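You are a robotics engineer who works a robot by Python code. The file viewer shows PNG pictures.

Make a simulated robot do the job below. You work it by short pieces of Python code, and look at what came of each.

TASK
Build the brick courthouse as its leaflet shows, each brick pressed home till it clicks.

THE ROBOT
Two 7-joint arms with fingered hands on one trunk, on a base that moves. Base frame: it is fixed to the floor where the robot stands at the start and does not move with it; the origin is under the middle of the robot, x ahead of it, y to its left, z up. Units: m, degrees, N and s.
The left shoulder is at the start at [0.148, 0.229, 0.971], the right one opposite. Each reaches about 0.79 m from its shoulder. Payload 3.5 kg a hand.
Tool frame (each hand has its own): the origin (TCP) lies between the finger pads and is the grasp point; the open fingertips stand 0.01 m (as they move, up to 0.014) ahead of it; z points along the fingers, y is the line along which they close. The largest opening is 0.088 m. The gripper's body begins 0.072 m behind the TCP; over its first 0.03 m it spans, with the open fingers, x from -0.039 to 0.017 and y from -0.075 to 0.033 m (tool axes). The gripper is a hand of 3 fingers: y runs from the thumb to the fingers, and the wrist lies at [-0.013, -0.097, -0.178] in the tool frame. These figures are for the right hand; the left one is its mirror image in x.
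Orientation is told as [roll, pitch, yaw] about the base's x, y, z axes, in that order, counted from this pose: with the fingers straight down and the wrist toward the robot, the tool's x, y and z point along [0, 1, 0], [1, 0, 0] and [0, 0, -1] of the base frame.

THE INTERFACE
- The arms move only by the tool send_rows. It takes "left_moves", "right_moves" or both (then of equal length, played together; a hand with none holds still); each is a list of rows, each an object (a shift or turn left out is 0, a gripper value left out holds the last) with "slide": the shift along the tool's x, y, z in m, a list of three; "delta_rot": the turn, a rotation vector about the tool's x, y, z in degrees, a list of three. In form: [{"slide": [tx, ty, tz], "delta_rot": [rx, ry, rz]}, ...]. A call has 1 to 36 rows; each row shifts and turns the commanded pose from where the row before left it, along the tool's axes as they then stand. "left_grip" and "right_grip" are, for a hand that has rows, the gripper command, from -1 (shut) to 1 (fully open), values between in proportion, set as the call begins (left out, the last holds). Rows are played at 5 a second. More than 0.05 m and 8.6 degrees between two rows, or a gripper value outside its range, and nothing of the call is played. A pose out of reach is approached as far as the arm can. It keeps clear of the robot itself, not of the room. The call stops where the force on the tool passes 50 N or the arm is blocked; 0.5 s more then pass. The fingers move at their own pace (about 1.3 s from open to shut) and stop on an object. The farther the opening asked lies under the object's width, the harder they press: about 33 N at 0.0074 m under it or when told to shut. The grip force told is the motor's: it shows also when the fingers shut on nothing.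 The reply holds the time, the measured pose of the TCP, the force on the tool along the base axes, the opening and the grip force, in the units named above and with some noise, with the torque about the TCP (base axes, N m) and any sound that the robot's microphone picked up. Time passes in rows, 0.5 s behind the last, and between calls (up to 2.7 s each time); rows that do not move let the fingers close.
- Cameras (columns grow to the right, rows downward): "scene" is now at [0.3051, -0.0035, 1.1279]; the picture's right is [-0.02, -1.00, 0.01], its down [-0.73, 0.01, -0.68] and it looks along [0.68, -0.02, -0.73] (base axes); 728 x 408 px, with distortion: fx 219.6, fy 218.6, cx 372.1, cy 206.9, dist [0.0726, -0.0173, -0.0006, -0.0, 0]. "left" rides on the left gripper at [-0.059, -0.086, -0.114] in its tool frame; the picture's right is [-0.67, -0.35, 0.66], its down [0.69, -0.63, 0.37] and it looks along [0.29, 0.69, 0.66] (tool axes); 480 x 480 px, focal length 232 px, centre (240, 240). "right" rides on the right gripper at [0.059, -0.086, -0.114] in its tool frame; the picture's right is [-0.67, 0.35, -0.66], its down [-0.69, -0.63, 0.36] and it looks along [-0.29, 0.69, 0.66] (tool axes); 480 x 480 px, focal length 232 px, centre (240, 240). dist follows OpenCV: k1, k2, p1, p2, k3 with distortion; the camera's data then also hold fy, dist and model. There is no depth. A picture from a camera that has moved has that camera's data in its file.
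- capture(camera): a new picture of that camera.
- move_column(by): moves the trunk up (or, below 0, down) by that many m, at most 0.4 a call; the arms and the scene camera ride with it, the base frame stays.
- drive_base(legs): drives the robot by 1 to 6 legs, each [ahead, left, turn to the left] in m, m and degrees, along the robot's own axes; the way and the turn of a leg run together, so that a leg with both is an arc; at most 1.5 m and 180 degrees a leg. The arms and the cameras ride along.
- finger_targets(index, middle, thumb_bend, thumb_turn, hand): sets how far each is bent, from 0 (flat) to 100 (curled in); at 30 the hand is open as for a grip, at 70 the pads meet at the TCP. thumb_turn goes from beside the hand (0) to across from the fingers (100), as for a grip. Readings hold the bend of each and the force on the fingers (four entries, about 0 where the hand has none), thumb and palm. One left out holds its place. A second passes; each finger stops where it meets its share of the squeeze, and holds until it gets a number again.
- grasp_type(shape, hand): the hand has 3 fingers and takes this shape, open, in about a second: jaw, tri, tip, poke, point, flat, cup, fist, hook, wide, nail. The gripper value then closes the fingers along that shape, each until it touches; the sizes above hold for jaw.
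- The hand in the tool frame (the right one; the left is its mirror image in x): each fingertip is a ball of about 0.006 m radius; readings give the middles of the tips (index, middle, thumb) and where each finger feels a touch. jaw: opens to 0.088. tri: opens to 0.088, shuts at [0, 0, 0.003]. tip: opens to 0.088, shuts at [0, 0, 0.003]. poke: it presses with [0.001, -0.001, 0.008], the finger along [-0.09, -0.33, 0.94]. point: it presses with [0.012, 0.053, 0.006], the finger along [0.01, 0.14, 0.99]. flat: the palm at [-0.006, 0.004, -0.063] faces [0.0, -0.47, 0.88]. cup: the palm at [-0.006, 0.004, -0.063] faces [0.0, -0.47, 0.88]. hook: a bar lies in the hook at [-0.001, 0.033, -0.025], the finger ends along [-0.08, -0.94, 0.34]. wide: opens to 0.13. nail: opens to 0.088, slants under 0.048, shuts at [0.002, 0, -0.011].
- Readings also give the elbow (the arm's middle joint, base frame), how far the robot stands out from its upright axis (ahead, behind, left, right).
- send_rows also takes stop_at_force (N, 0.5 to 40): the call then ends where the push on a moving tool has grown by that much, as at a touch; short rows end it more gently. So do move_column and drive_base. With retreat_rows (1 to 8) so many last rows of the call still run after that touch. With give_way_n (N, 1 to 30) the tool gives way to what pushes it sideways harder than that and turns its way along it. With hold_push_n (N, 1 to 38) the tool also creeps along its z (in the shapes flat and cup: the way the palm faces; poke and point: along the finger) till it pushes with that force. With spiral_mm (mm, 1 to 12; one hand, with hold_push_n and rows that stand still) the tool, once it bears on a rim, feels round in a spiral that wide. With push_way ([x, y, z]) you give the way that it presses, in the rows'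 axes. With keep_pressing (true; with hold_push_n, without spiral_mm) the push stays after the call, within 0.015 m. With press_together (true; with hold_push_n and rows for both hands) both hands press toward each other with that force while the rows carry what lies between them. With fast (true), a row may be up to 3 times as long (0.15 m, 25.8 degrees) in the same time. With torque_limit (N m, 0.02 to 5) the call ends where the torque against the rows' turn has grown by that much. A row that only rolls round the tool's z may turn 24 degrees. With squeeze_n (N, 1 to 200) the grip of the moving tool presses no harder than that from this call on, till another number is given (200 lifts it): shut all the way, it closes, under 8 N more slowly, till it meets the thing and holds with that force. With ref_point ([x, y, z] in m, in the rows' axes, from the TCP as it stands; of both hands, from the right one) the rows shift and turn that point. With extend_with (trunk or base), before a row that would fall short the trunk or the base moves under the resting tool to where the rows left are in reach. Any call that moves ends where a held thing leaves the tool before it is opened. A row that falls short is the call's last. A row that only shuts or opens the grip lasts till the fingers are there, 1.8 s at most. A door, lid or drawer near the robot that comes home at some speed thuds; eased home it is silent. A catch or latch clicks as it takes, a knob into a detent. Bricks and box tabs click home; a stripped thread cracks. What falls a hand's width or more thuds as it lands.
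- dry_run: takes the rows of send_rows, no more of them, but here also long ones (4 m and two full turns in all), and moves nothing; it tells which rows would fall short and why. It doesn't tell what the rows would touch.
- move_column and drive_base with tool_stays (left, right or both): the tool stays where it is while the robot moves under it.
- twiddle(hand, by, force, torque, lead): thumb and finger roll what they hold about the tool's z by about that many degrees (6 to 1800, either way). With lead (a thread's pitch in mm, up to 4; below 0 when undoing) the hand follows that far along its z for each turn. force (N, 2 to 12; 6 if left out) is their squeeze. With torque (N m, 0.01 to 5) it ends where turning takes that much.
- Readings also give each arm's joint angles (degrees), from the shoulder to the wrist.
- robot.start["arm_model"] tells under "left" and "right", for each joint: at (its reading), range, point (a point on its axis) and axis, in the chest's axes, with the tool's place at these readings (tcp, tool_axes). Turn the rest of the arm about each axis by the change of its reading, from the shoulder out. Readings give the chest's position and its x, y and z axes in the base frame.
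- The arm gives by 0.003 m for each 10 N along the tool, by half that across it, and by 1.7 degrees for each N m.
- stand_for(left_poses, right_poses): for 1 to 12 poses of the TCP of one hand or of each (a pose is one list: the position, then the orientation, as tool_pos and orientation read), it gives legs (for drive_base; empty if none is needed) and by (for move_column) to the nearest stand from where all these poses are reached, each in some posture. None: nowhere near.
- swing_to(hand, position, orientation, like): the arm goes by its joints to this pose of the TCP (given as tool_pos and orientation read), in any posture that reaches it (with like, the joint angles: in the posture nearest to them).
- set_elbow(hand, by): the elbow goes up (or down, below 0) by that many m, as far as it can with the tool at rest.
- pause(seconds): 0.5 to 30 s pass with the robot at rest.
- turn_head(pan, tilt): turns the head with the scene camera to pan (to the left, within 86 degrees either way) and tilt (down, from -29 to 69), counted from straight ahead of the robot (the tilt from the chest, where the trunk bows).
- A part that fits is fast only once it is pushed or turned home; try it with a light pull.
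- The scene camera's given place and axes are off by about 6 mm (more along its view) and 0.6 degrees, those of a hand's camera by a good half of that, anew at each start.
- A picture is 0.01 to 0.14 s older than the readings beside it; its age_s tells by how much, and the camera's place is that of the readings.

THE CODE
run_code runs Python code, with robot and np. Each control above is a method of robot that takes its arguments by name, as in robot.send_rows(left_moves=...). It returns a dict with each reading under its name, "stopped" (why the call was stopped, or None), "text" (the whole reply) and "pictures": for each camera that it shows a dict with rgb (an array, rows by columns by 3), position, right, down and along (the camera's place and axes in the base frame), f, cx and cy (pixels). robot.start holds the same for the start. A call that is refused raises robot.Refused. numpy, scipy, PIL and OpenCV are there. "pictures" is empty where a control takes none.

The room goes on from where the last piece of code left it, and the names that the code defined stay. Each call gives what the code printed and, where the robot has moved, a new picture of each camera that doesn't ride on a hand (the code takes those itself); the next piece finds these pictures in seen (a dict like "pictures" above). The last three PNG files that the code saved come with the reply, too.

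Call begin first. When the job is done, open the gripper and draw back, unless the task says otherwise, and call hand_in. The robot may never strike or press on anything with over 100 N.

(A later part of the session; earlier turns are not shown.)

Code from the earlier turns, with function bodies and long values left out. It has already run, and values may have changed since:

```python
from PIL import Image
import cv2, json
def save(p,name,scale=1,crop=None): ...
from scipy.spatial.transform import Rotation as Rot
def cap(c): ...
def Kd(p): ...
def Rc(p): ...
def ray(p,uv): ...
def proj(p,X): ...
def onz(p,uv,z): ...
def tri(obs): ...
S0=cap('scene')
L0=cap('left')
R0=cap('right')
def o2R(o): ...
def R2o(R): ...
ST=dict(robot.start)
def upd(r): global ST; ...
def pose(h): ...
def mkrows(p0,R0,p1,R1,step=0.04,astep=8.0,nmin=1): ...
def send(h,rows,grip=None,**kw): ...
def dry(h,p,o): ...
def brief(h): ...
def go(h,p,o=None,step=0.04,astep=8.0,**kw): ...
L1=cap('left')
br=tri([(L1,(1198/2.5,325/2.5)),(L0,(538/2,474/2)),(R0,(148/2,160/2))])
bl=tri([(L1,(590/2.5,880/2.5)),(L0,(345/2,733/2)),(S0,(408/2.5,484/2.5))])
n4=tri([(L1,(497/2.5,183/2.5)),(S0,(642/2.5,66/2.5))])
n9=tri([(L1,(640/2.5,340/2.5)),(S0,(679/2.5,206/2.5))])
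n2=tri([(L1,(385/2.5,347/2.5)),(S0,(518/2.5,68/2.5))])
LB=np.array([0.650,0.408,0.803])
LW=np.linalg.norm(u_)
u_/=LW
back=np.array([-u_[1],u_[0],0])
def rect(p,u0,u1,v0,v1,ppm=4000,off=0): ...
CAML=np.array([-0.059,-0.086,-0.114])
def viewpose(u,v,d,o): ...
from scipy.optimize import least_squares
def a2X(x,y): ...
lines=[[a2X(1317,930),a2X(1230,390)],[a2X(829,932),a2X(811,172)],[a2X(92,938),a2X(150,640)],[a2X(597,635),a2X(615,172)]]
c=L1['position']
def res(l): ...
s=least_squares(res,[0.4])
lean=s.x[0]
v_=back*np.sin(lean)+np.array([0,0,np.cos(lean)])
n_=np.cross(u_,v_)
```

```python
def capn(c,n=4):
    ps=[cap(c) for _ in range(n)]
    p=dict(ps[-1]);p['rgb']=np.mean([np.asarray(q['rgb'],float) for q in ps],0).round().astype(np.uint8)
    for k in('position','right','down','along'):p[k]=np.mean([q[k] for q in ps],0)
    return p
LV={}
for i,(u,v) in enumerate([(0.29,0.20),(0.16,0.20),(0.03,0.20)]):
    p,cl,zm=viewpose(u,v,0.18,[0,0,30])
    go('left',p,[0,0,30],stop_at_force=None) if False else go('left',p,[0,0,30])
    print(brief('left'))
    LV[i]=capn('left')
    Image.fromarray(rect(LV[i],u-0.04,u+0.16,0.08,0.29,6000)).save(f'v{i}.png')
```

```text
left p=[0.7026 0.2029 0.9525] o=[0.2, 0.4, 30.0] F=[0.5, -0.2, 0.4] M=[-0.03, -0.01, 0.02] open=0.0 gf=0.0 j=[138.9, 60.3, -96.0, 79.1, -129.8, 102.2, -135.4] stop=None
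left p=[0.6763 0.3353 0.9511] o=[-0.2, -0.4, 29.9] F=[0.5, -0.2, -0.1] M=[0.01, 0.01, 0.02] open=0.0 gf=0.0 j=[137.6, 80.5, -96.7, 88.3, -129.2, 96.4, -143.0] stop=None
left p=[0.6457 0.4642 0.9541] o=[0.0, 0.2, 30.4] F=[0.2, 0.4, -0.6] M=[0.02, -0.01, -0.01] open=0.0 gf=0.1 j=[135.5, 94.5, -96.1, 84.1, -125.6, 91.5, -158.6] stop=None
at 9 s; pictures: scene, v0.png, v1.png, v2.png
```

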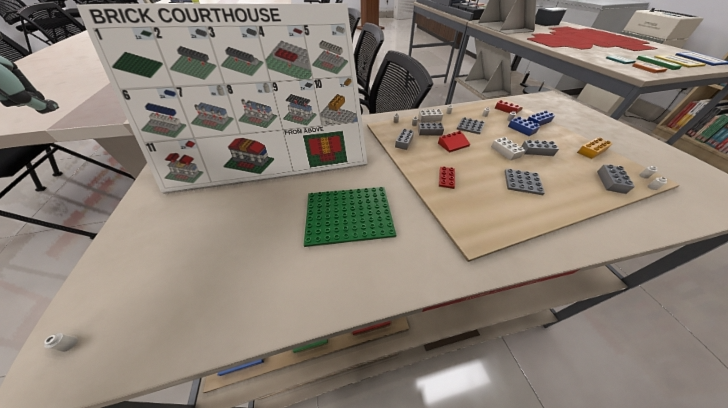

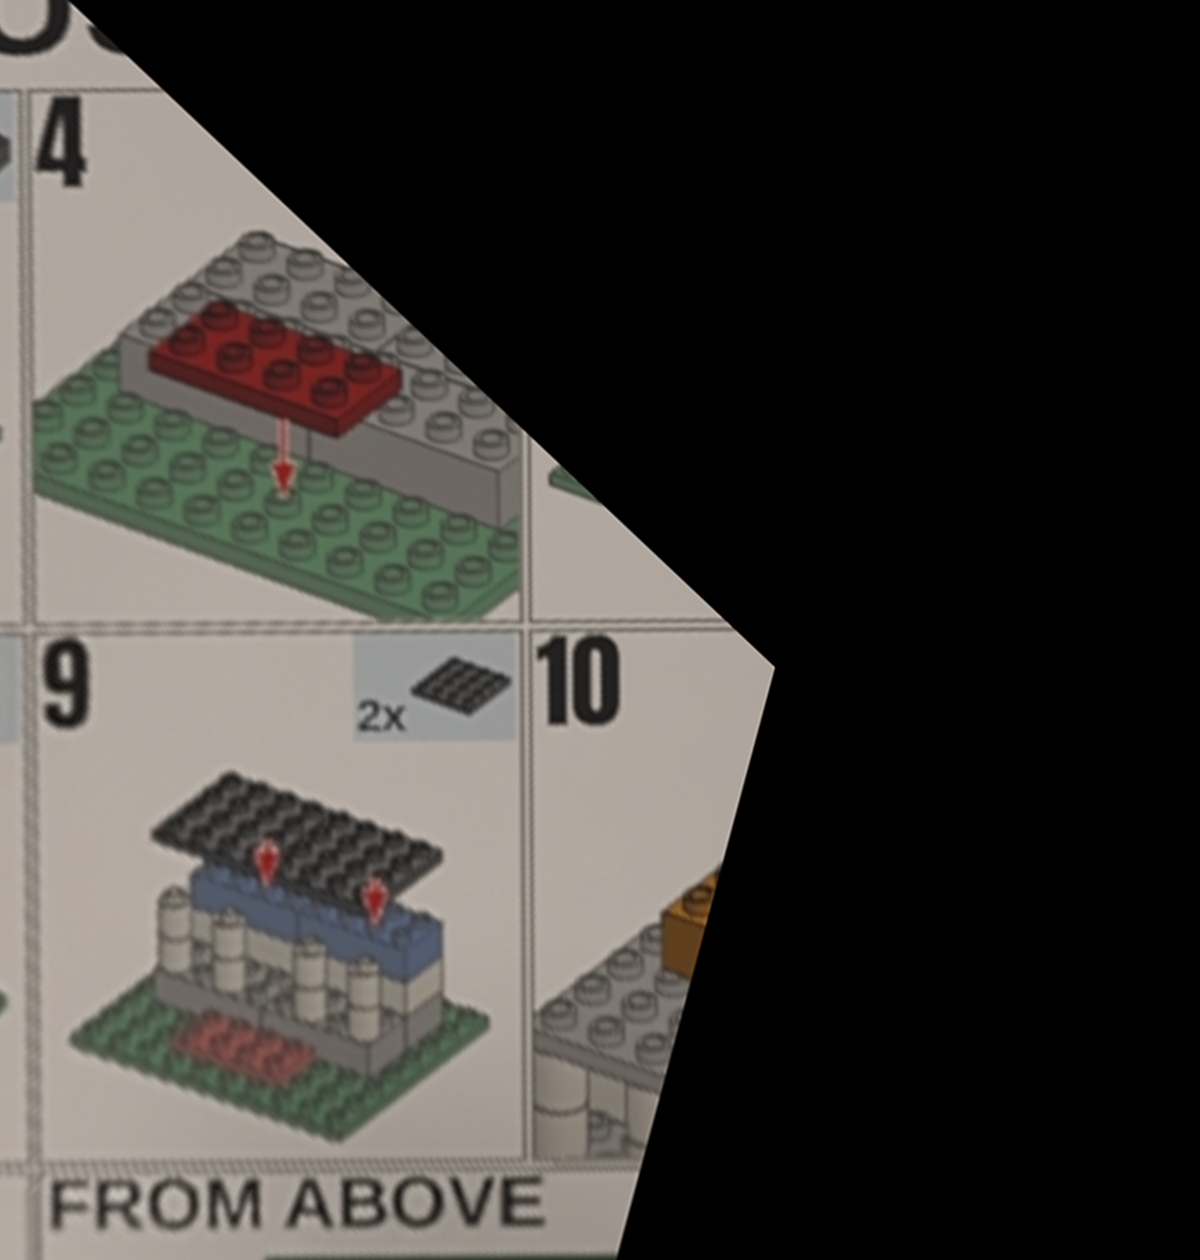

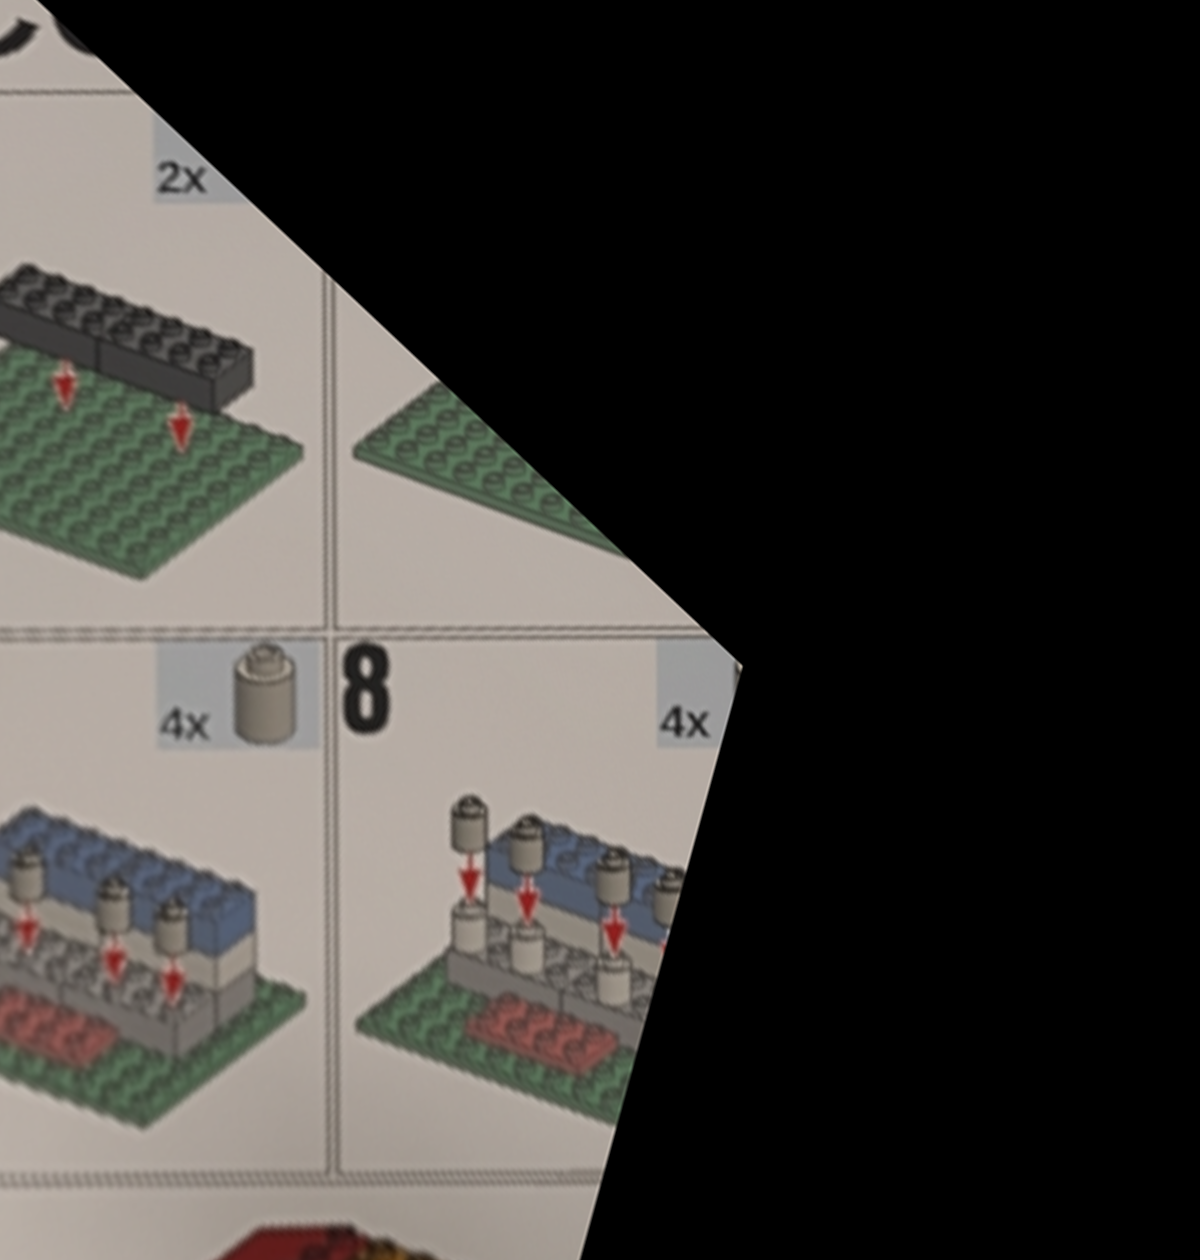

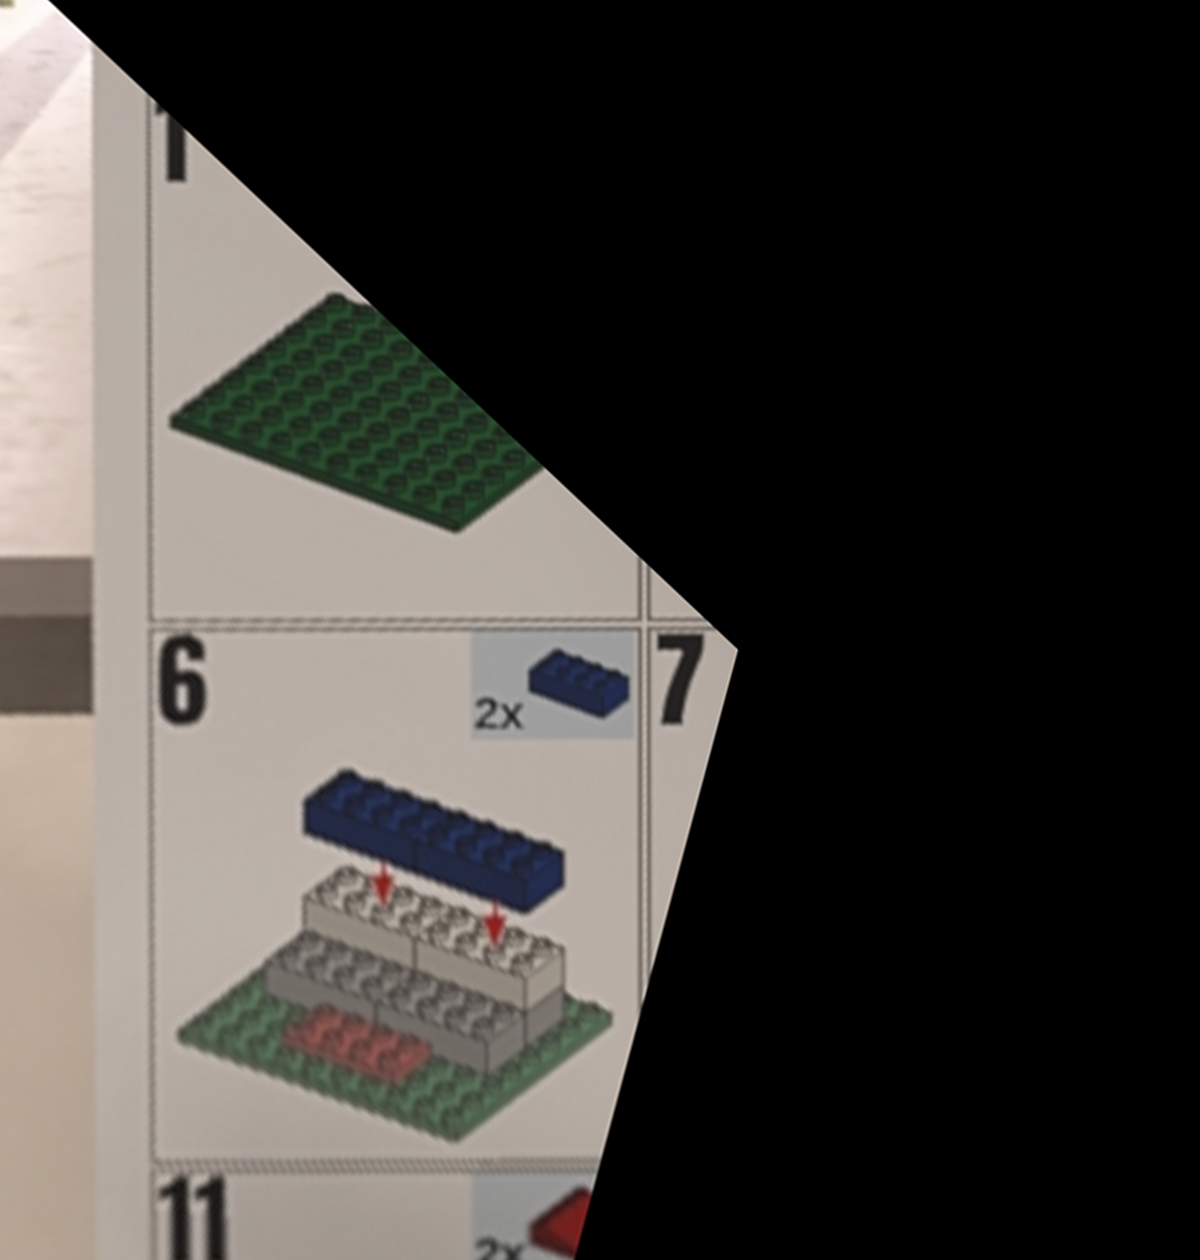

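```python
outs=[]
for i,(u,v,box) in enumerate([(0.07,0.145,(0.0,0.09,0.0,0.1)),(0.15,0.21,(0.085,0.175,0.09,0.19)),(0.17,0.15,(0.1,0.25,0.0,0.1)),(0.22,0.21,(0.168,0.258,0.09,0.19)),(0.24,0.29,(0.168,0.258,0.18,0.28)),(0.39,0.29,(0.335,0.425,0.18,0.28)),(0.39,0.21,(0.335,0.425,0.09,0.19))]):
    p,cl,zm=viewpose(u,v,0.185,[0,0,22]); assert cl>0.028,cl
    go('left',p,[0,0,22])
    print(cl,brief('left'))
    LV[3+i]=capn('left')
    outs.append(rect(LV[3+i],*box,7000))
def tile(ims,name,cols=2):
    H=max(i.shape[0] for i in ims);rows=[]
    for k in range(0,len(ims),cols):
        rows.append(np.hstack([np.pad(i,((0,H-i.shape[0]),(0,4),(0,0))) for i in ims[k:k+cols]]))
    W=max(r.shape[1] for r in rows)
    Image.fromarray(np.vstack([np.pad(r,((0,4),(0,W-r.shape[1]),(0,0))) for r in rows])).save(name)
tile([outs[0],outs[2]],'a.png');tile([outs[1],outs[3]],'b.png');tile(outs[4:],'c.png',3)
```

```text
0.0348620327588339 left p=[0.6405 0.4069 0.9064] o=[0.3, 0.1, 21.7] F=[-0.6, 0.9, -0.5] M=[-0.02, 0.02, 0.0] open=0.0 gf=0.1 j=[130.1, 95.4, -94.9, 96.6, -124.2, 83.7, -150.9] stop=None
0.03486203275883387 left p=[0.6838 0.3376 0.963 ] o=[0.1, -0.3, 22.3] F=[0.3, 0.9, -0.1] M=[0.01, 0.02, 0.03] open=0.0 gf=0.1 j=[136.6, 80.3, -94.9, 84.6, -124.7, 92.0, -151.7] stop=None
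0.034862032758833976 left p=[0.6612 0.3085 0.9128] o=[0.0, 0.2, 21.7] F=[-1.8, -0.4, -0.4] M=[0.0, -0.03, 0.02] open=0.0 gf=0.1 j=[132.4, 82.7, -94.7, 97.0, -127.9, 89.4, -140.1] stop=None
0.034862032758833914 left p=[0.6998 0.2706 0.9666] o=[-0.2, 0.1, 22.1] F=[-0.2, -1.4, 1.0] M=[0.02, 0.02, -0.01] open=0.0 gf=0.2 j=[137.2, 71.1, -94.0, 81.7, -126.0, 94.9, -146.5] stop=None
0.0348620327588339 left p=[0.745  0.2573 1.0307] o=[-0.3, -0.2, 22.2] F=[-0.4, -0.2, 0.1] M=[0.02, 0.0, -0.03] open=0.0 gf=0.1 j=[141.3, 57.0, -94.7, 54.1, -122.3, 97.9, -162.0] stop=None
0.0348620327588338 left p=[0.7719 0.1233 1.0317] o=[0.3, 0.1, 21.7] F=[0.2, -0.2, -0.4] M=[0.02, 0.0, 0.0] open=0.0 gf=0.2 j=[142.0, 24.0, -99.3, 13.2, -116.2, 100.3, -171.9] stop=None
0.034862032758833844 left p=[0.7381 0.1013 0.9613] o=[0.0, -0.4, 22.3] F=[0.4, -0.7, 0.3] M=[-0.01, -0.01, 0.01] open=0.0 gf=0.1 j=[141.3, 42.0, -99.3, 60.5, -121.1, 95.3, -139.2] stop=None
at 18 s; pictures: scene, a.png, b.png, c.png
```

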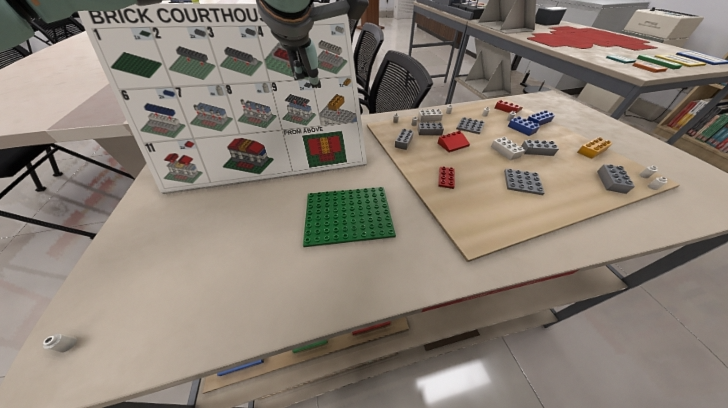

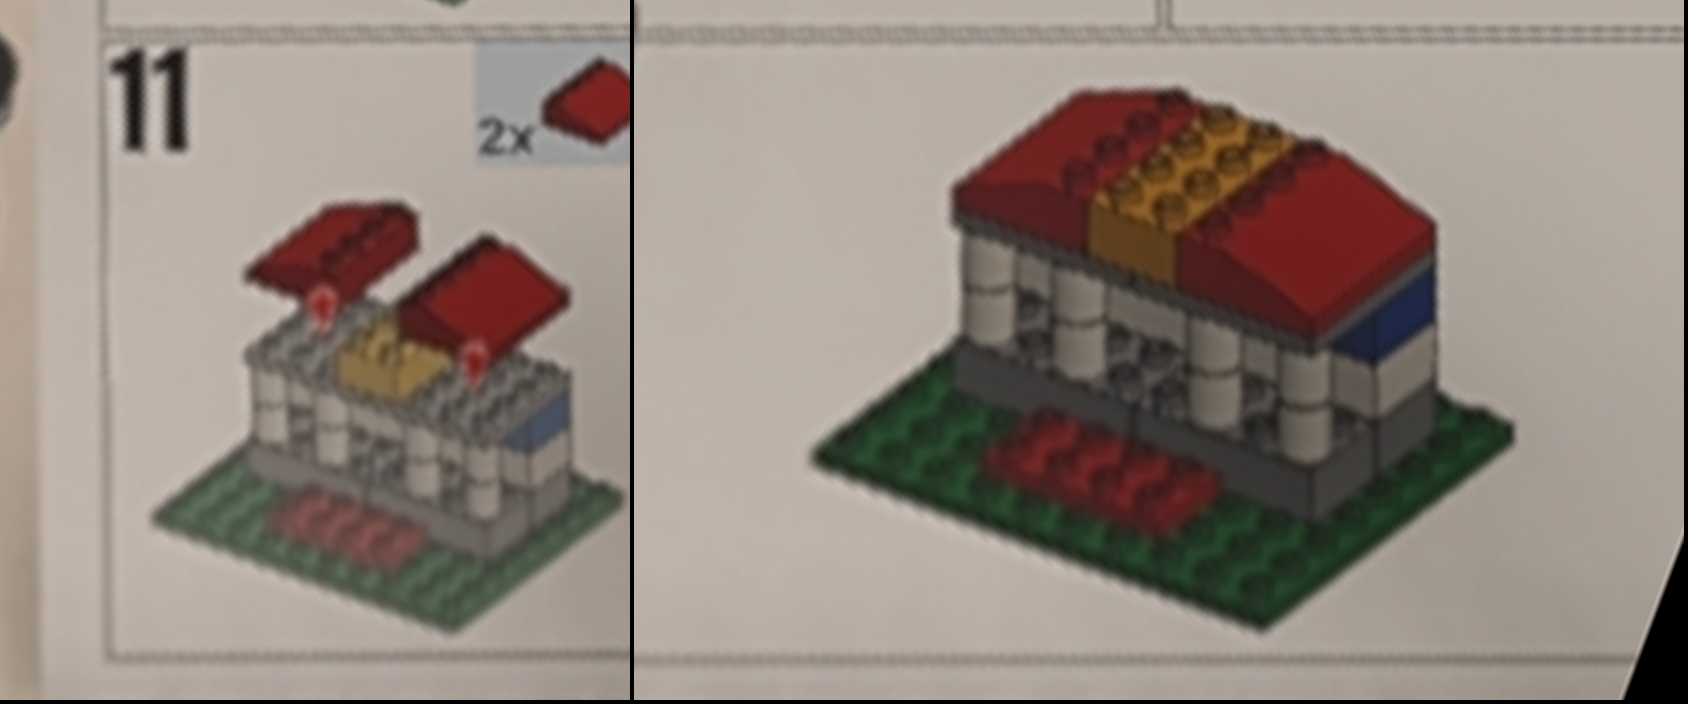

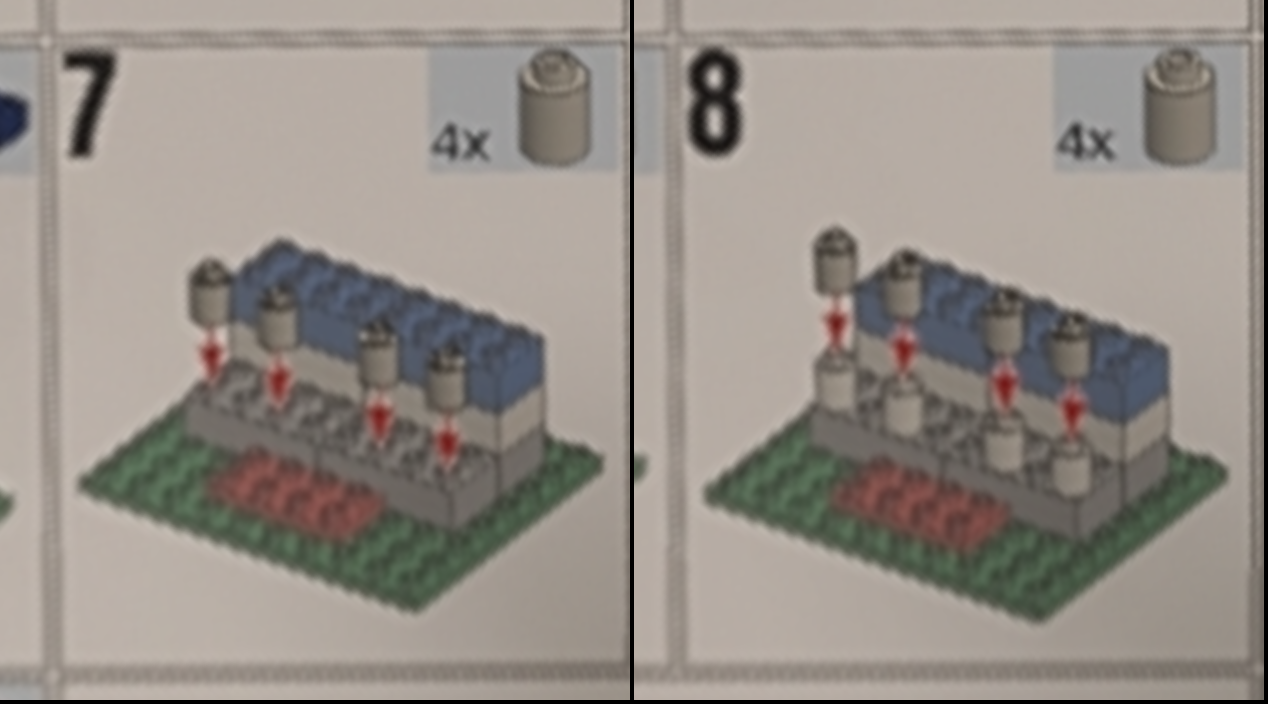

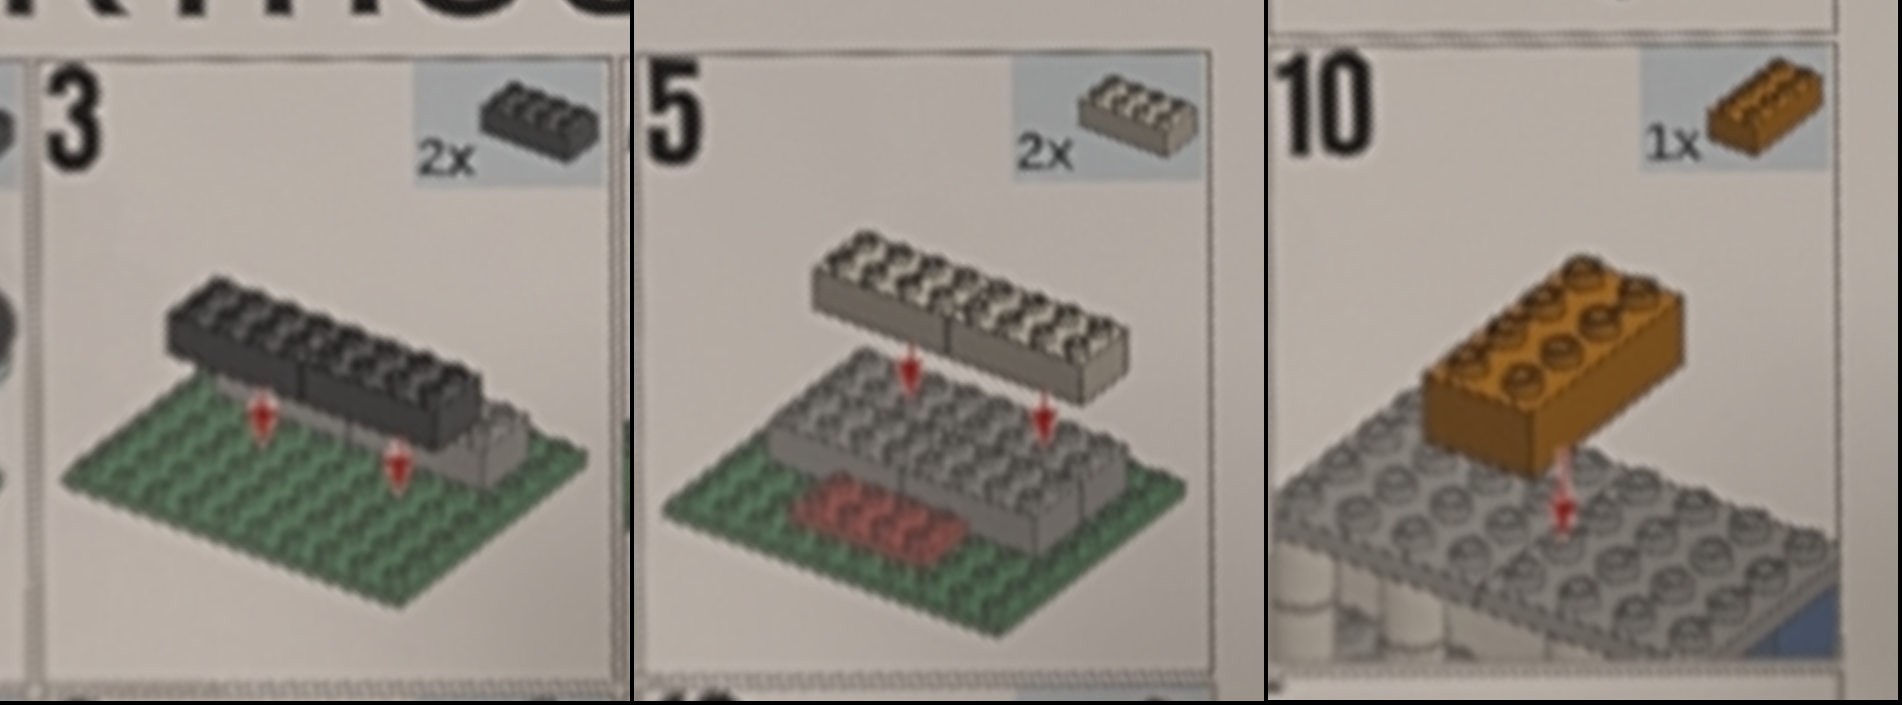

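```python
CL=[]
def capst(c,n=2):
    p=capn(c,n)
    p['st']={k:ST[k] for k in ST if k.startswith(c) or k.startswith('chest') or k.startswith('robot') or k.startswith('head')}
    return p
poses=[([0.60,0.14,0.93],[0,0,10]),([0.55,0.12,0.88],[0,0,0]),([0.53,0.08,0.90],[0,0,-25]),([0.58,0.12,0.87],[0,15,-10]),([0.56,0.07,0.93],[0,25,20])]
for p,o in poses:
    go('left',p,o);upd(robot.pause(seconds=0.5));print(brief('left'))
    CL.append(capst('left'))
tile([c['rgb'] for c in CL],'a.png',3)
save(CL[1],'b.png',2.5)
```

```text
left p=[0.5973 0.14   0.9301] o=[0.0, 0.1, 10.2] F=[0.7, -0.6, 0.0] M=[-0.01, -0.02, 0.0] open=0.0 gf=0.1 j=[144.6, 68.8, -97.2, 110.3, -124.1, 93.5, -125.6] stop=None
left p=[0.5502 0.1204 0.88  ] o=[-0.2, 0.1, -0.5] F=[-0.1, 0.3, 0.6] M=[0.02, -0.03, -0.01] open=0.0 gf=0.0 j=[139.9, 72.0, -95.6, 124.8, -127.7, 87.0, -119.7] stop=None
left p=[0.5296 0.0806 0.9001] o=[0.0, 0.2, -24.8] F=[0.1, -1.1, 0.6] M=[0.02, -0.01, -0.01] open=0.0 gf=0.2 j=[138.4, 72.2, -89.4, 124.0, -116.3, 75.2, -138.4] stop=None
left p=[0.581  0.1183 0.8711] o=[-0.1, 14.9, -10.3] F=[-0.3, -0.5, 0.4] M=[-0.02, 0.02, 0.01] open=0.0 gf=0.2 j=[135.7, 66.7, -94.8, 105.5, -108.6, 84.2, -146.8] stop=None
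left p=[0.5601 0.071  0.9309] o=[0.3, 24.8, 20.0] F=[0.3, -0.4, -0.2] M=[0.03, -0.01, -0.05] open=0.0 gf=0.0 j=[146.1, 55.4, -97.2, 92.9, -101.5, 104.6, -128.9] stop=None
at 26 s; pictures: scene, a.png, b.png
```

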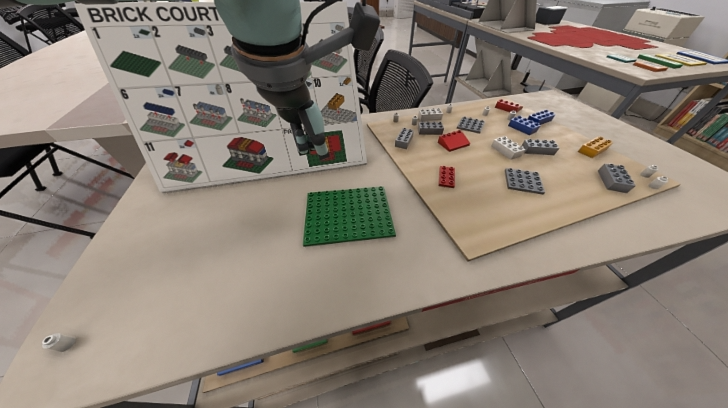

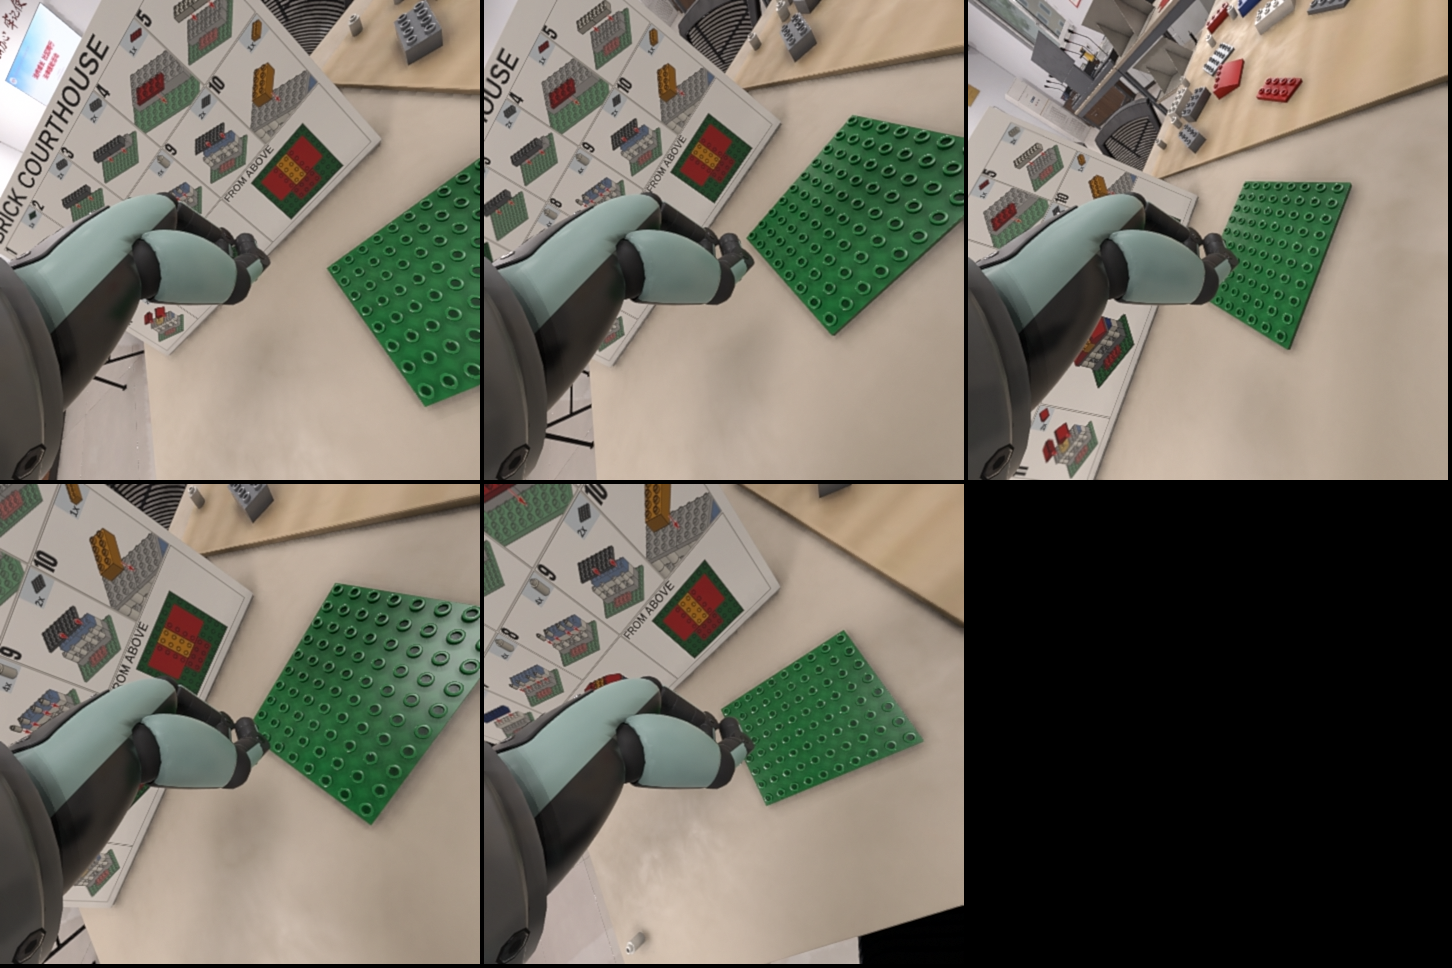

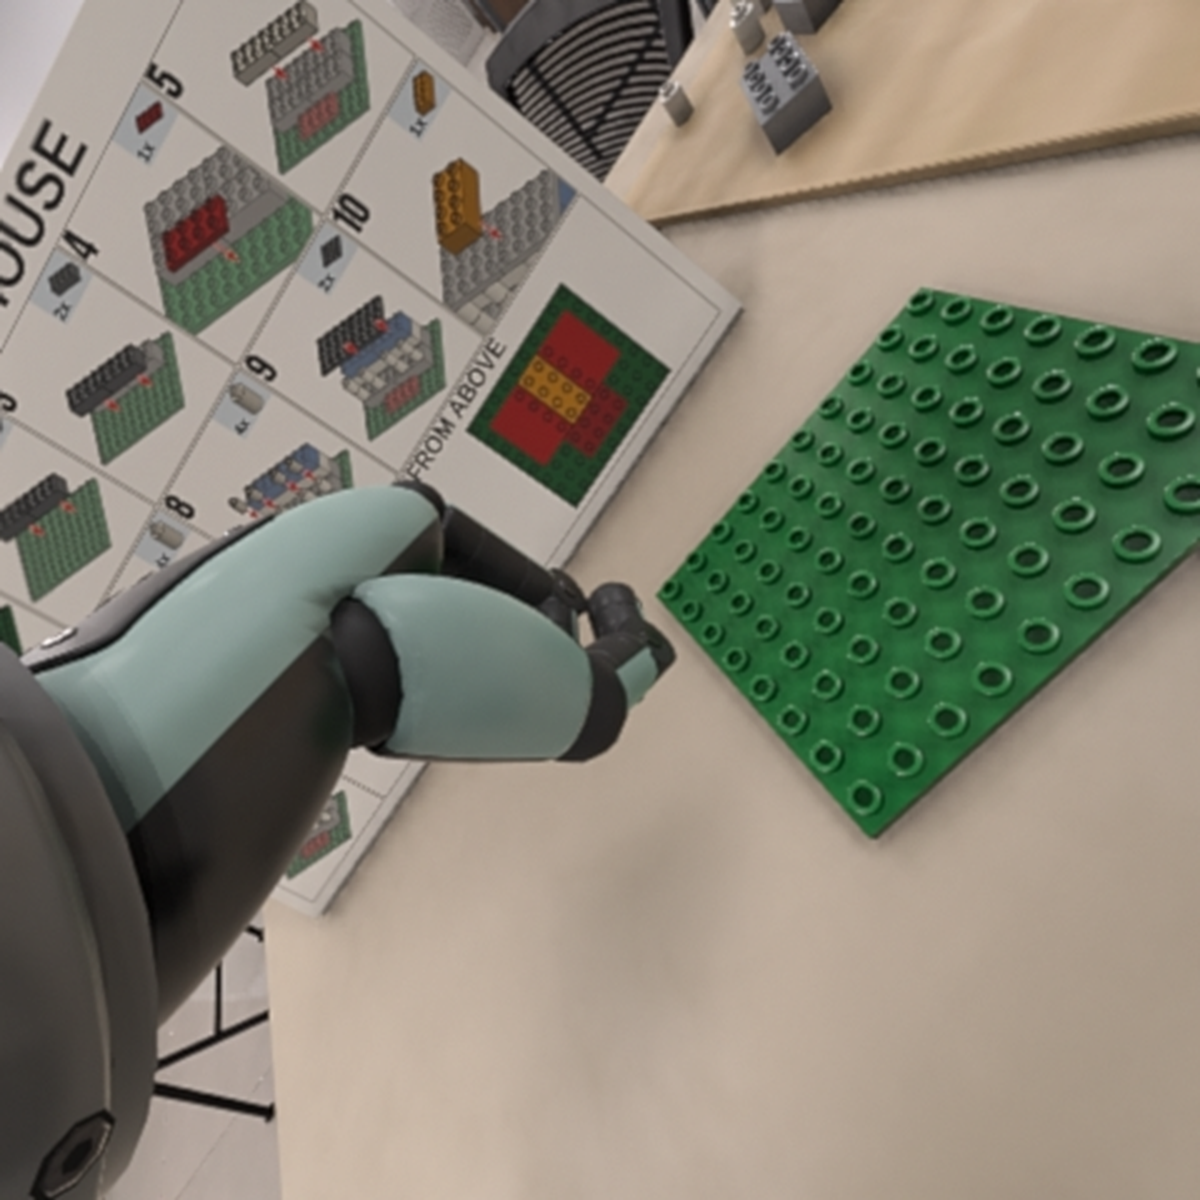

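```python
def projf(p,X):
    Y=(X-p['position'])@Rc(p)
    z=np.maximum(Y[...,2:],1e-4);n=Y[...,:2]/z
    if 'dist' in p:
        k1,k2,p1,p2,k3=p['dist'];r2=np.minimum((n**2).sum(-1,keepdims=True),4.5)
        x,y=n[...,:1],n[...,1:]
        n=n*(1+k1*r2+k2*r2**2+k3*r2**3)+np.concatenate([2*p1*x*y+p2*(r2+2*x*x),p1*(r2+2*y*y)+2*p2*x*y],-1)
    return n*[p['f'],p.get('fy',p['f'])]+[p['cx'],p['cy']]
def top(p,c,half,z,ppm=4000,yaw=0):
    hx,hy=(half,half) if np.isscalar(half) else half
    a=np.arange(-round(hx*ppm),round(hx*ppm)+1)/ppm;b=np.arange(-round(hy*ppm),round(hy*ppm)+1)/ppm
    B,A=np.meshgrid(-b,-a);cy,sy=np.cos(np.radians(yaw)),np.sin(np.radians(yaw))
    X=np.stack([c[0]+A*cy-B*sy,c[1]+A*sy+B*cy,np.full(A.shape,z)],-1)
    uv=projf(p,X)
    return cv2.remap(np.asarray(p['rgb']).astype(np.uint8),uv[...,0].astype(np.float32),uv[...,1].astype(np.float32),cv2.INTER_CUBIC),X
tile([top(c,(0.585,0.035),0.11,0.812,2500)[0] for c in CL+[seen['scene']]],'a.png',3)
```

```text
at 26 s; pictures: a.png
```

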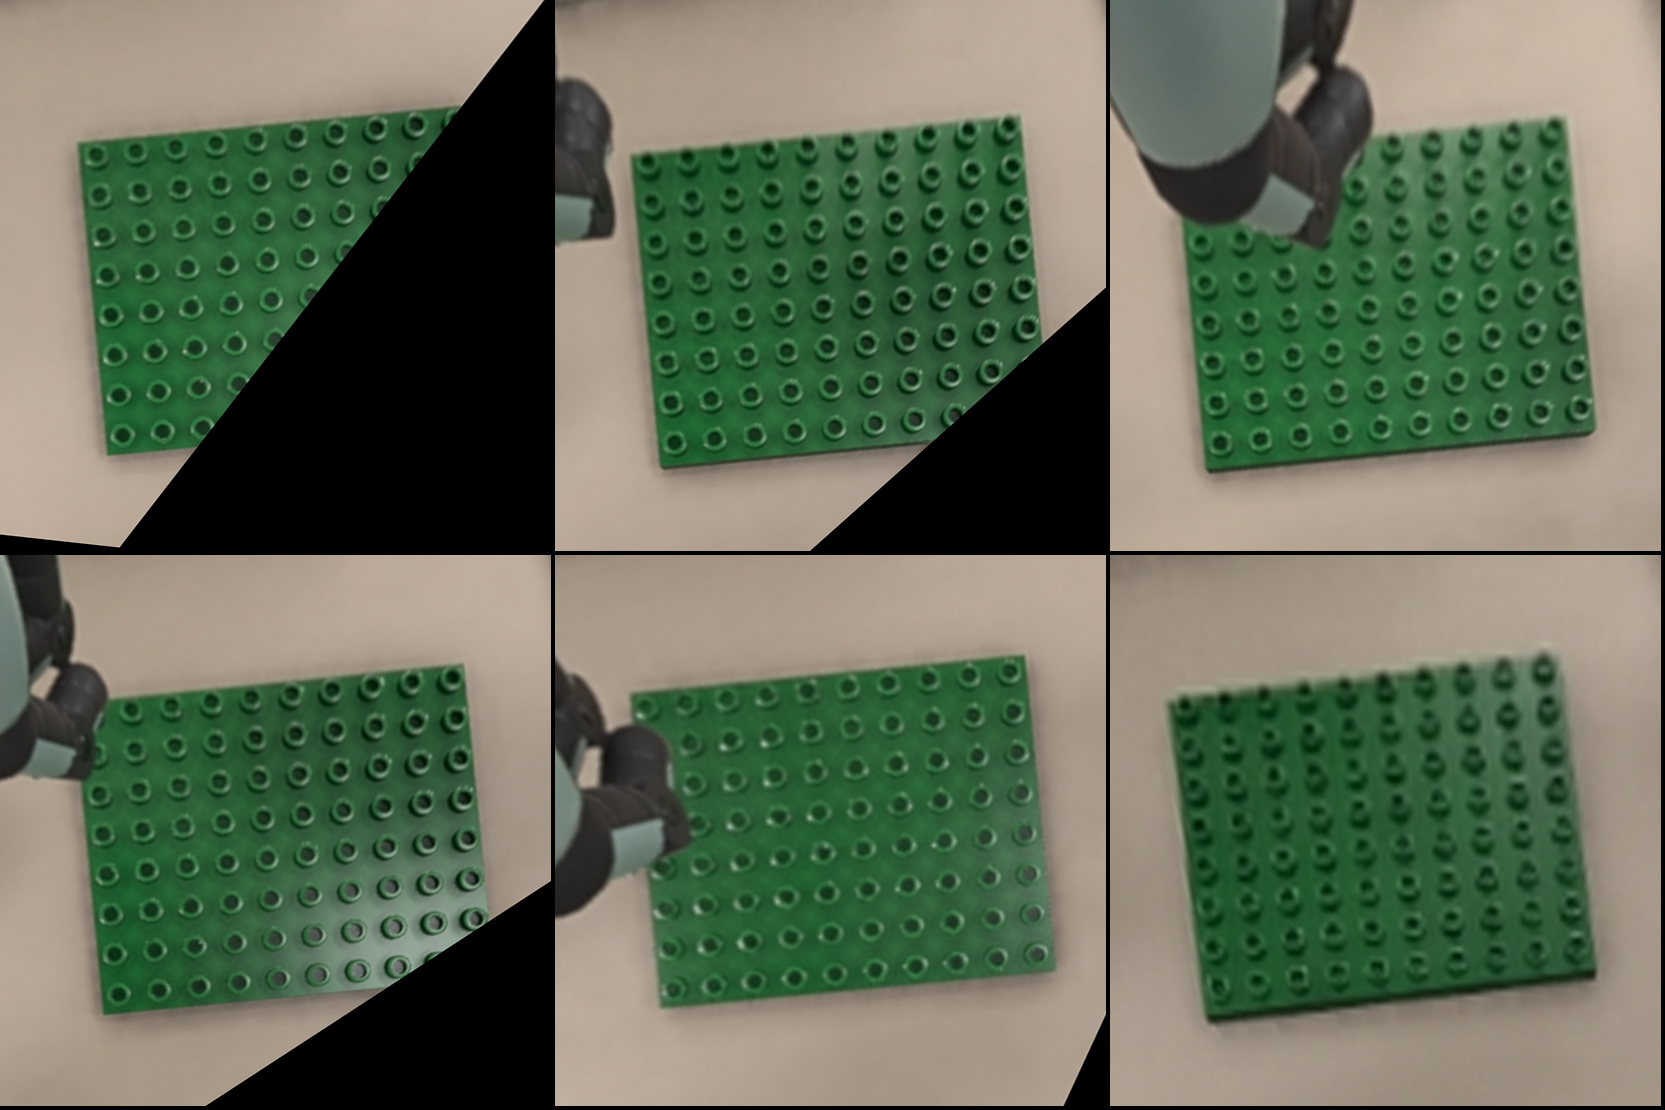

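```python
PITCH=0.016
def disc_score(img,ppm,mode='lum'):
    f=img.astype(np.float32)
    g={'lum':f.mean(2),'green':f[...,1]-0.5*(f[...,0]+f[...,2])*0.7,'max':f.max(2)}[mode] if isinstance(mode,str) else f@np.array(mode,np.float32)
    n=int(0.0045*ppm);yy,xx=np.mgrid[-n:n+1,-n:n+1];r=np.hypot(xx,yy)/ppm
    w=1/(1+np.exp((r-0.0041)/0.0002));t=1/(1+np.exp(-(r-0.0027)/0.0004));t=t-(t*w).sum()/w.sum()
    k=(t*w).astype(np.float32);w=w.astype(np.float32)
    num=cv2.filter2D(g,-1,k);m=cv2.filter2D(g,-1,w)/w.sum();v=cv2.filter2D(g*g,-1,w)-m*m*w.sum()
    return num/np.sqrt((np.maximum(v,0)+w.sum()*2.0)*(t*t*w).sum())
def peak(sc,r0,c0,rad):
    r0=int(round(r0));c0=int(round(c0))
    if r0-rad<1 or c0-rad<1 or r0+rad>=sc.shape[0]-1 or c0+rad>=sc.shape[1]-1:return None
    w=sc[r0-rad:r0+rad+1,c0-rad:c0+rad+1];i,j=np.unravel_index(w.argmax(),w.shape)
    if i in(0,2*rad) or j in(0,2*rad):return None
    i+=r0-rad;j+=c0-rad
    di=0.5*(sc[i-1,j]-sc[i+1,j])/(sc[i-1,j]-2*sc[i,j]+sc[i+1,j]-1e-12);dj=0.5*(sc[i,j-1]-sc[i,j+1])/(sc[i,j-1]-2*sc[i,j]+sc[i,j+1]-1e-12)
    return i+di,j+dj,sc[i,j]
def Rz(a): return Rot.from_euler('z',a,degrees=True).as_matrix()
def grid(P,ij,dz=0,pitch=None):
    # P=(x,y,z_studtop,yaw); i=0..9 left to right, j=0..7 front to back
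    pitch=pitch or PITCH
    ij=np.array(ij,float);l=np.stack([(ij[...,1]-3.5)*pitch,-(ij[...,0]-4.5)*pitch,np.zeros(ij.shape[:-1])+dz],-1)
    return l@Rz(P[3]).T+np.array(P[:3])
IJ=np.array([(i,j) for i in range(10) for j in range(8)])
def find_studs(p,Xs,mode='lum',rad=0.003,thr=0.6,ppm=4000,glob=0.0):
    Xs=np.array(Xs);c=Xs.mean(0);z=c[2];half=np.abs(Xs-c)[:,:2].max(0)+0.012+glob+rad
    img,X=top(p,c,half,z,ppm);sc=disc_score(img,ppm,mode)
    rr=(X[0,0,0]-Xs[:,0])*ppm;cc=(X[0,0,1]-Xs[:,1])*ppm
    if glob:
        n=int(glob*ppm);acc=sum(np.maximum(sc[int(round(a))-n:int(round(a))+n+1,int(round(b))-n:int(round(b))+n+1],0)**2 for a,b in zip(rr,cc))
        i,j=np.unravel_index(acc.argmax(),acc.shape);rr=rr+i-n;cc=cc+j-n
    out=[];H,W=p['rgb'].shape[:2]
    for k,(a,b) in enumerate(zip(rr,cc)):
        q=peak(sc,a,b,int(rad*ppm))
        if q is None or q[2]<thr:continue
        Xq=np.array([X[0,0,0]-q[0]/ppm,X[0,0,1]-q[1]/ppm,z]);uv=projf(p,Xq)
        if uv.min()<6 or uv[0]>W-7 or uv[1]>H-7:continue
        out.append((k,uv,q[2],Xq))
    return out
P0=np.array([0.5775,0.0345,0.812,5.5])
def addobs(lst):
    for c in lst:
        c['obs']=find_studs(c,grid(P0,IJ),'green',0.002,0.6,glob=0.006)
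        d=np.array([o[3]-grid(P0,IJ[o[0]]) for o in c['obs']]);print(len(d),d.mean(0),d.std(0))
addobs(CL)
for c in CL:
    tp=np.array(c['st']['left_tool_pos']);R=o2R(c['st']['left_orientation'])
    print(R.T@(c['position']-tp),(R.T@Rc(c)).T.ravel())
```

```text
45 [ 0.0067 -0.0049 -0.    ] [0.0003 0.0003 0.    ]
76 [ 0.0042 -0.0039 -0.    ] [0.0005 0.0004 0.    ]
69 [ 0.004  -0.0003 -0.    ] [0.0005 0.0004 0.    ]
76 [ 0.0054 -0.0036 -0.    ] [0.0004 0.0004 0.    ]
50 [ 0.007  -0.0039 -0.    ] [0.0004 0.0008 0.    ]
[-0.0613 -0.0844 -0.1137] [-0.6693 -0.3502  0.6554  0.6872 -0.6272  0.3666  0.2826  0.6957  0.6604]
[-0.0595 -0.0868 -0.1145] [-0.6696 -0.3485  0.656   0.6855 -0.6297  0.3653  0.2858  0.6943  0.6605]
[-0.0594 -0.0849 -0.1154] [-0.6682 -0.3475  0.6579  0.6861 -0.6298  0.3641  0.2878  0.6946  0.6593]
[-0.0592 -0.0843 -0.1137] [-0.6707 -0.3478  0.6552  0.6847 -0.6299  0.3664  0.2852  0.6944  0.6607]
[-0.0597 -0.0865 -0.114 ] [-0.6704 -0.3489  0.6549  0.6857 -0.6288  0.3668  0.2837  0.6949  0.6607]
at 26 s; pictures: none, as the robot has not moved
```

```python
for k in range(6):
    upd(robot.pause(seconds=0.5));c=cap('left');tp,R=pose('left')
    print(ST['time'],tp,ST['left_orientation'],c['position'],c['along'],R.T@(c['position']-tp),ST['chest position'],ST['robot x, y, heading'])
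def corr(p,x):
    q=dict(p);R=Rc(p);R2=R@Rot.from_rotvec(x[3:6]).as_matrix()
    q['position']=p['position']+R@x[:3];q['right'],q['down'],q['along']=R2.T
    return q
def resid(x,lst):
    out=[]
    for c in lst:
        q=corr(c,x[:6]);k=[o[0] for o in c['obs']];uv=np.array([o[1] for o in c['obs']])
        out.append((projf(q,grid(x[6:10],IJ[k],pitch=x[10]))-uv).ravel())
    return np.concatenate(out)
s=least_squares(resid,np.r_[np.zeros(6),P0,0.016],args=(CL,),loss='soft_l1',f_scale=0.3,x_scale=[1e-3]*3+[1e-2]*3+[1e-3]*3+[.3,1e-4])
print(s.x,s.x[10],np.sqrt(np.mean(s.fun**2)))
for c in CL:
    r=resid(s.x,[c]).reshape(-1,2);print(r.mean(0),r.std(0))
```

```text
26.3 [0.5601 0.071  0.9309] [0.2, 24.8, 19.8] [0.5517 0.0039 1.0704] [ 0.2349  0.391  -0.8899] [-0.0599 -0.0863 -0.114 ] [0.0974, -0.0002, 0.9506] [-0.0005, -0.0014, -0.1]
26.8 [0.5601 0.071  0.9309] [0.2, 24.8, 19.8] [0.5517 0.0039 1.0704] [ 0.2349  0.391  -0.8899] [-0.0599 -0.0863 -0.114 ] [0.0974, -0.0002, 0.9506] [-0.0005, -0.0014, -0.1]
27.4 [0.5601 0.071  0.9309] [0.2, 24.8, 19.8] [0.5517 0.0039 1.0704] [ 0.2349  0.391  -0.8899] [-0.0599 -0.0863 -0.114 ] [0.0974, -0.0002, 0.9506] [-0.0005, -0.0014, -0.1]
27.9 [0.5601 0.071  0.9309] [0.2, 24.8, 19.8] [0.5517 0.0039 1.0704] [ 0.2349  0.391  -0.8899] [-0.0599 -0.0863 -0.114 ] [0.0974, -0.0002, 0.9506] [-0.0005, -0.0014, -0.1]
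28.4 [0.5601 0.071  0.9309] [0.2, 24.8, 19.8] [0.5517 0.0039 1.0704] [ 0.2349  0.391  -0.8899] [-0.0599 -0.0863 -0.114 ] [0.0974, -0.0002, 0.9506] [-0.0005, -0.0014, -0.1]
28.9 [0.5601 0.071  0.9309] [0.2, 24.8, 19.8] [0.5517 0.0039 1.0704] [ 0.2348  0.391  -0.8899] [-0.0599 -0.0863 -0.114 ] [0.0974, -0.0002, 0.9506] [-0.0005, -0.0014, -0.1]
[-0.007   0.      0.0085  0.0093  0.0265  0.0118  0.5877  0.0325  0.8078  4.4549  0.0162] 0.016242770006284987 0.45007335600952797
[0.5912 0.0976] [0.5931 0.1162]
[-0.4128  0.0432] [0.3525 0.4072]
[ 0.3355 -0.1852] [0.4423 0.2029]
[-0.1588  0.1665] [0.3063 0.4557]
[ 0.0729 -0.1197] [0.2662 0.2174]
at 29 s; pictures: scene
```

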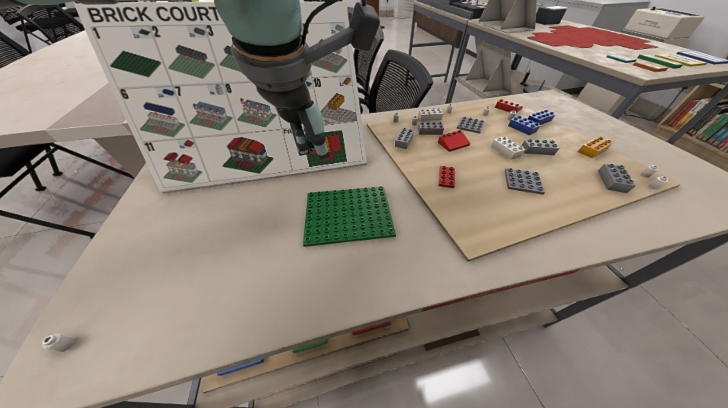

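```python
print(CL[4]['position'],CL[4]['along'],CL[4]['age_s'])
for c in CL:
    s1=least_squares(lambda x:resid(np.r_[x,0.583,0.031,0.812,5.2,0.016],[c]),np.zeros(6),loss='soft_l1',f_scale=0.3,x_scale=[1e-3]*3+[1e-2]*3)
    print(s1.x,np.sqrt(np.mean(s1.fun**2)))
CRL=np.mean([(o2R(c['st']['left_orientation']).T@Rc(c)) for c in CL],0);CRL=Rot.from_matrix(CRL).as_matrix()
def fromtcp(c,h='left'):
    q=dict(c);tp=np.array(c['st'][h+'_tool_pos']);R=o2R(c['st'][h+'_orientation'])
    q['position']=tp+R@CAML;q['right'],q['down'],q['along']=(R@CRL).T;return q
for nm,lst in(('stated',CL),('tcp',[fromtcp(c) for c in CL])):
    s=least_squares(lambda x:resid(np.r_[x,0.016],lst),np.r_[np.zeros(6),P0],loss='soft_l1',f_scale=0.3,x_scale=[1e-3]*3+[1e-2]*3+[1e-3]*3+[.3])
    print(nm,s.x,np.sqrt(np.mean(s.fun**2)))
```

```text
[0.5517 0.0038 1.0704] [ 0.2347  0.391  -0.8899] 0.112
[-0.0003  0.0011  0.0017  0.0002  0.0032  0.0044] 0.18080378282132042
[-0.001  -0.001   0.0036  0.0016  0.0054  0.0052] 0.12979541417603283
[-0.     -0.0032  0.0038  0.0017  0.0048  0.0049] 0.127655924217024
[ 0.0001 -0.0002  0.0023  0.0038  0.0021  0.0067] 0.11475989183427635
[0.0012 0.0023 0.0039 0.0036 0.0017 0.0053] 0.11457448871439446
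stated [-0.006  -0.0008  0.0094  0.0057  0.0212  0.0151  0.5874  0.0334  0.809   4.471 ] 0.62151968700683
tcp [-0.0053  0.0076  0.0076  0.0152  0.0019 -0.0129  0.5854  0.0393  0.8116  5.7576] 0.48256376637608583
at 29 s; pictures: none, as the robot has not moved
```

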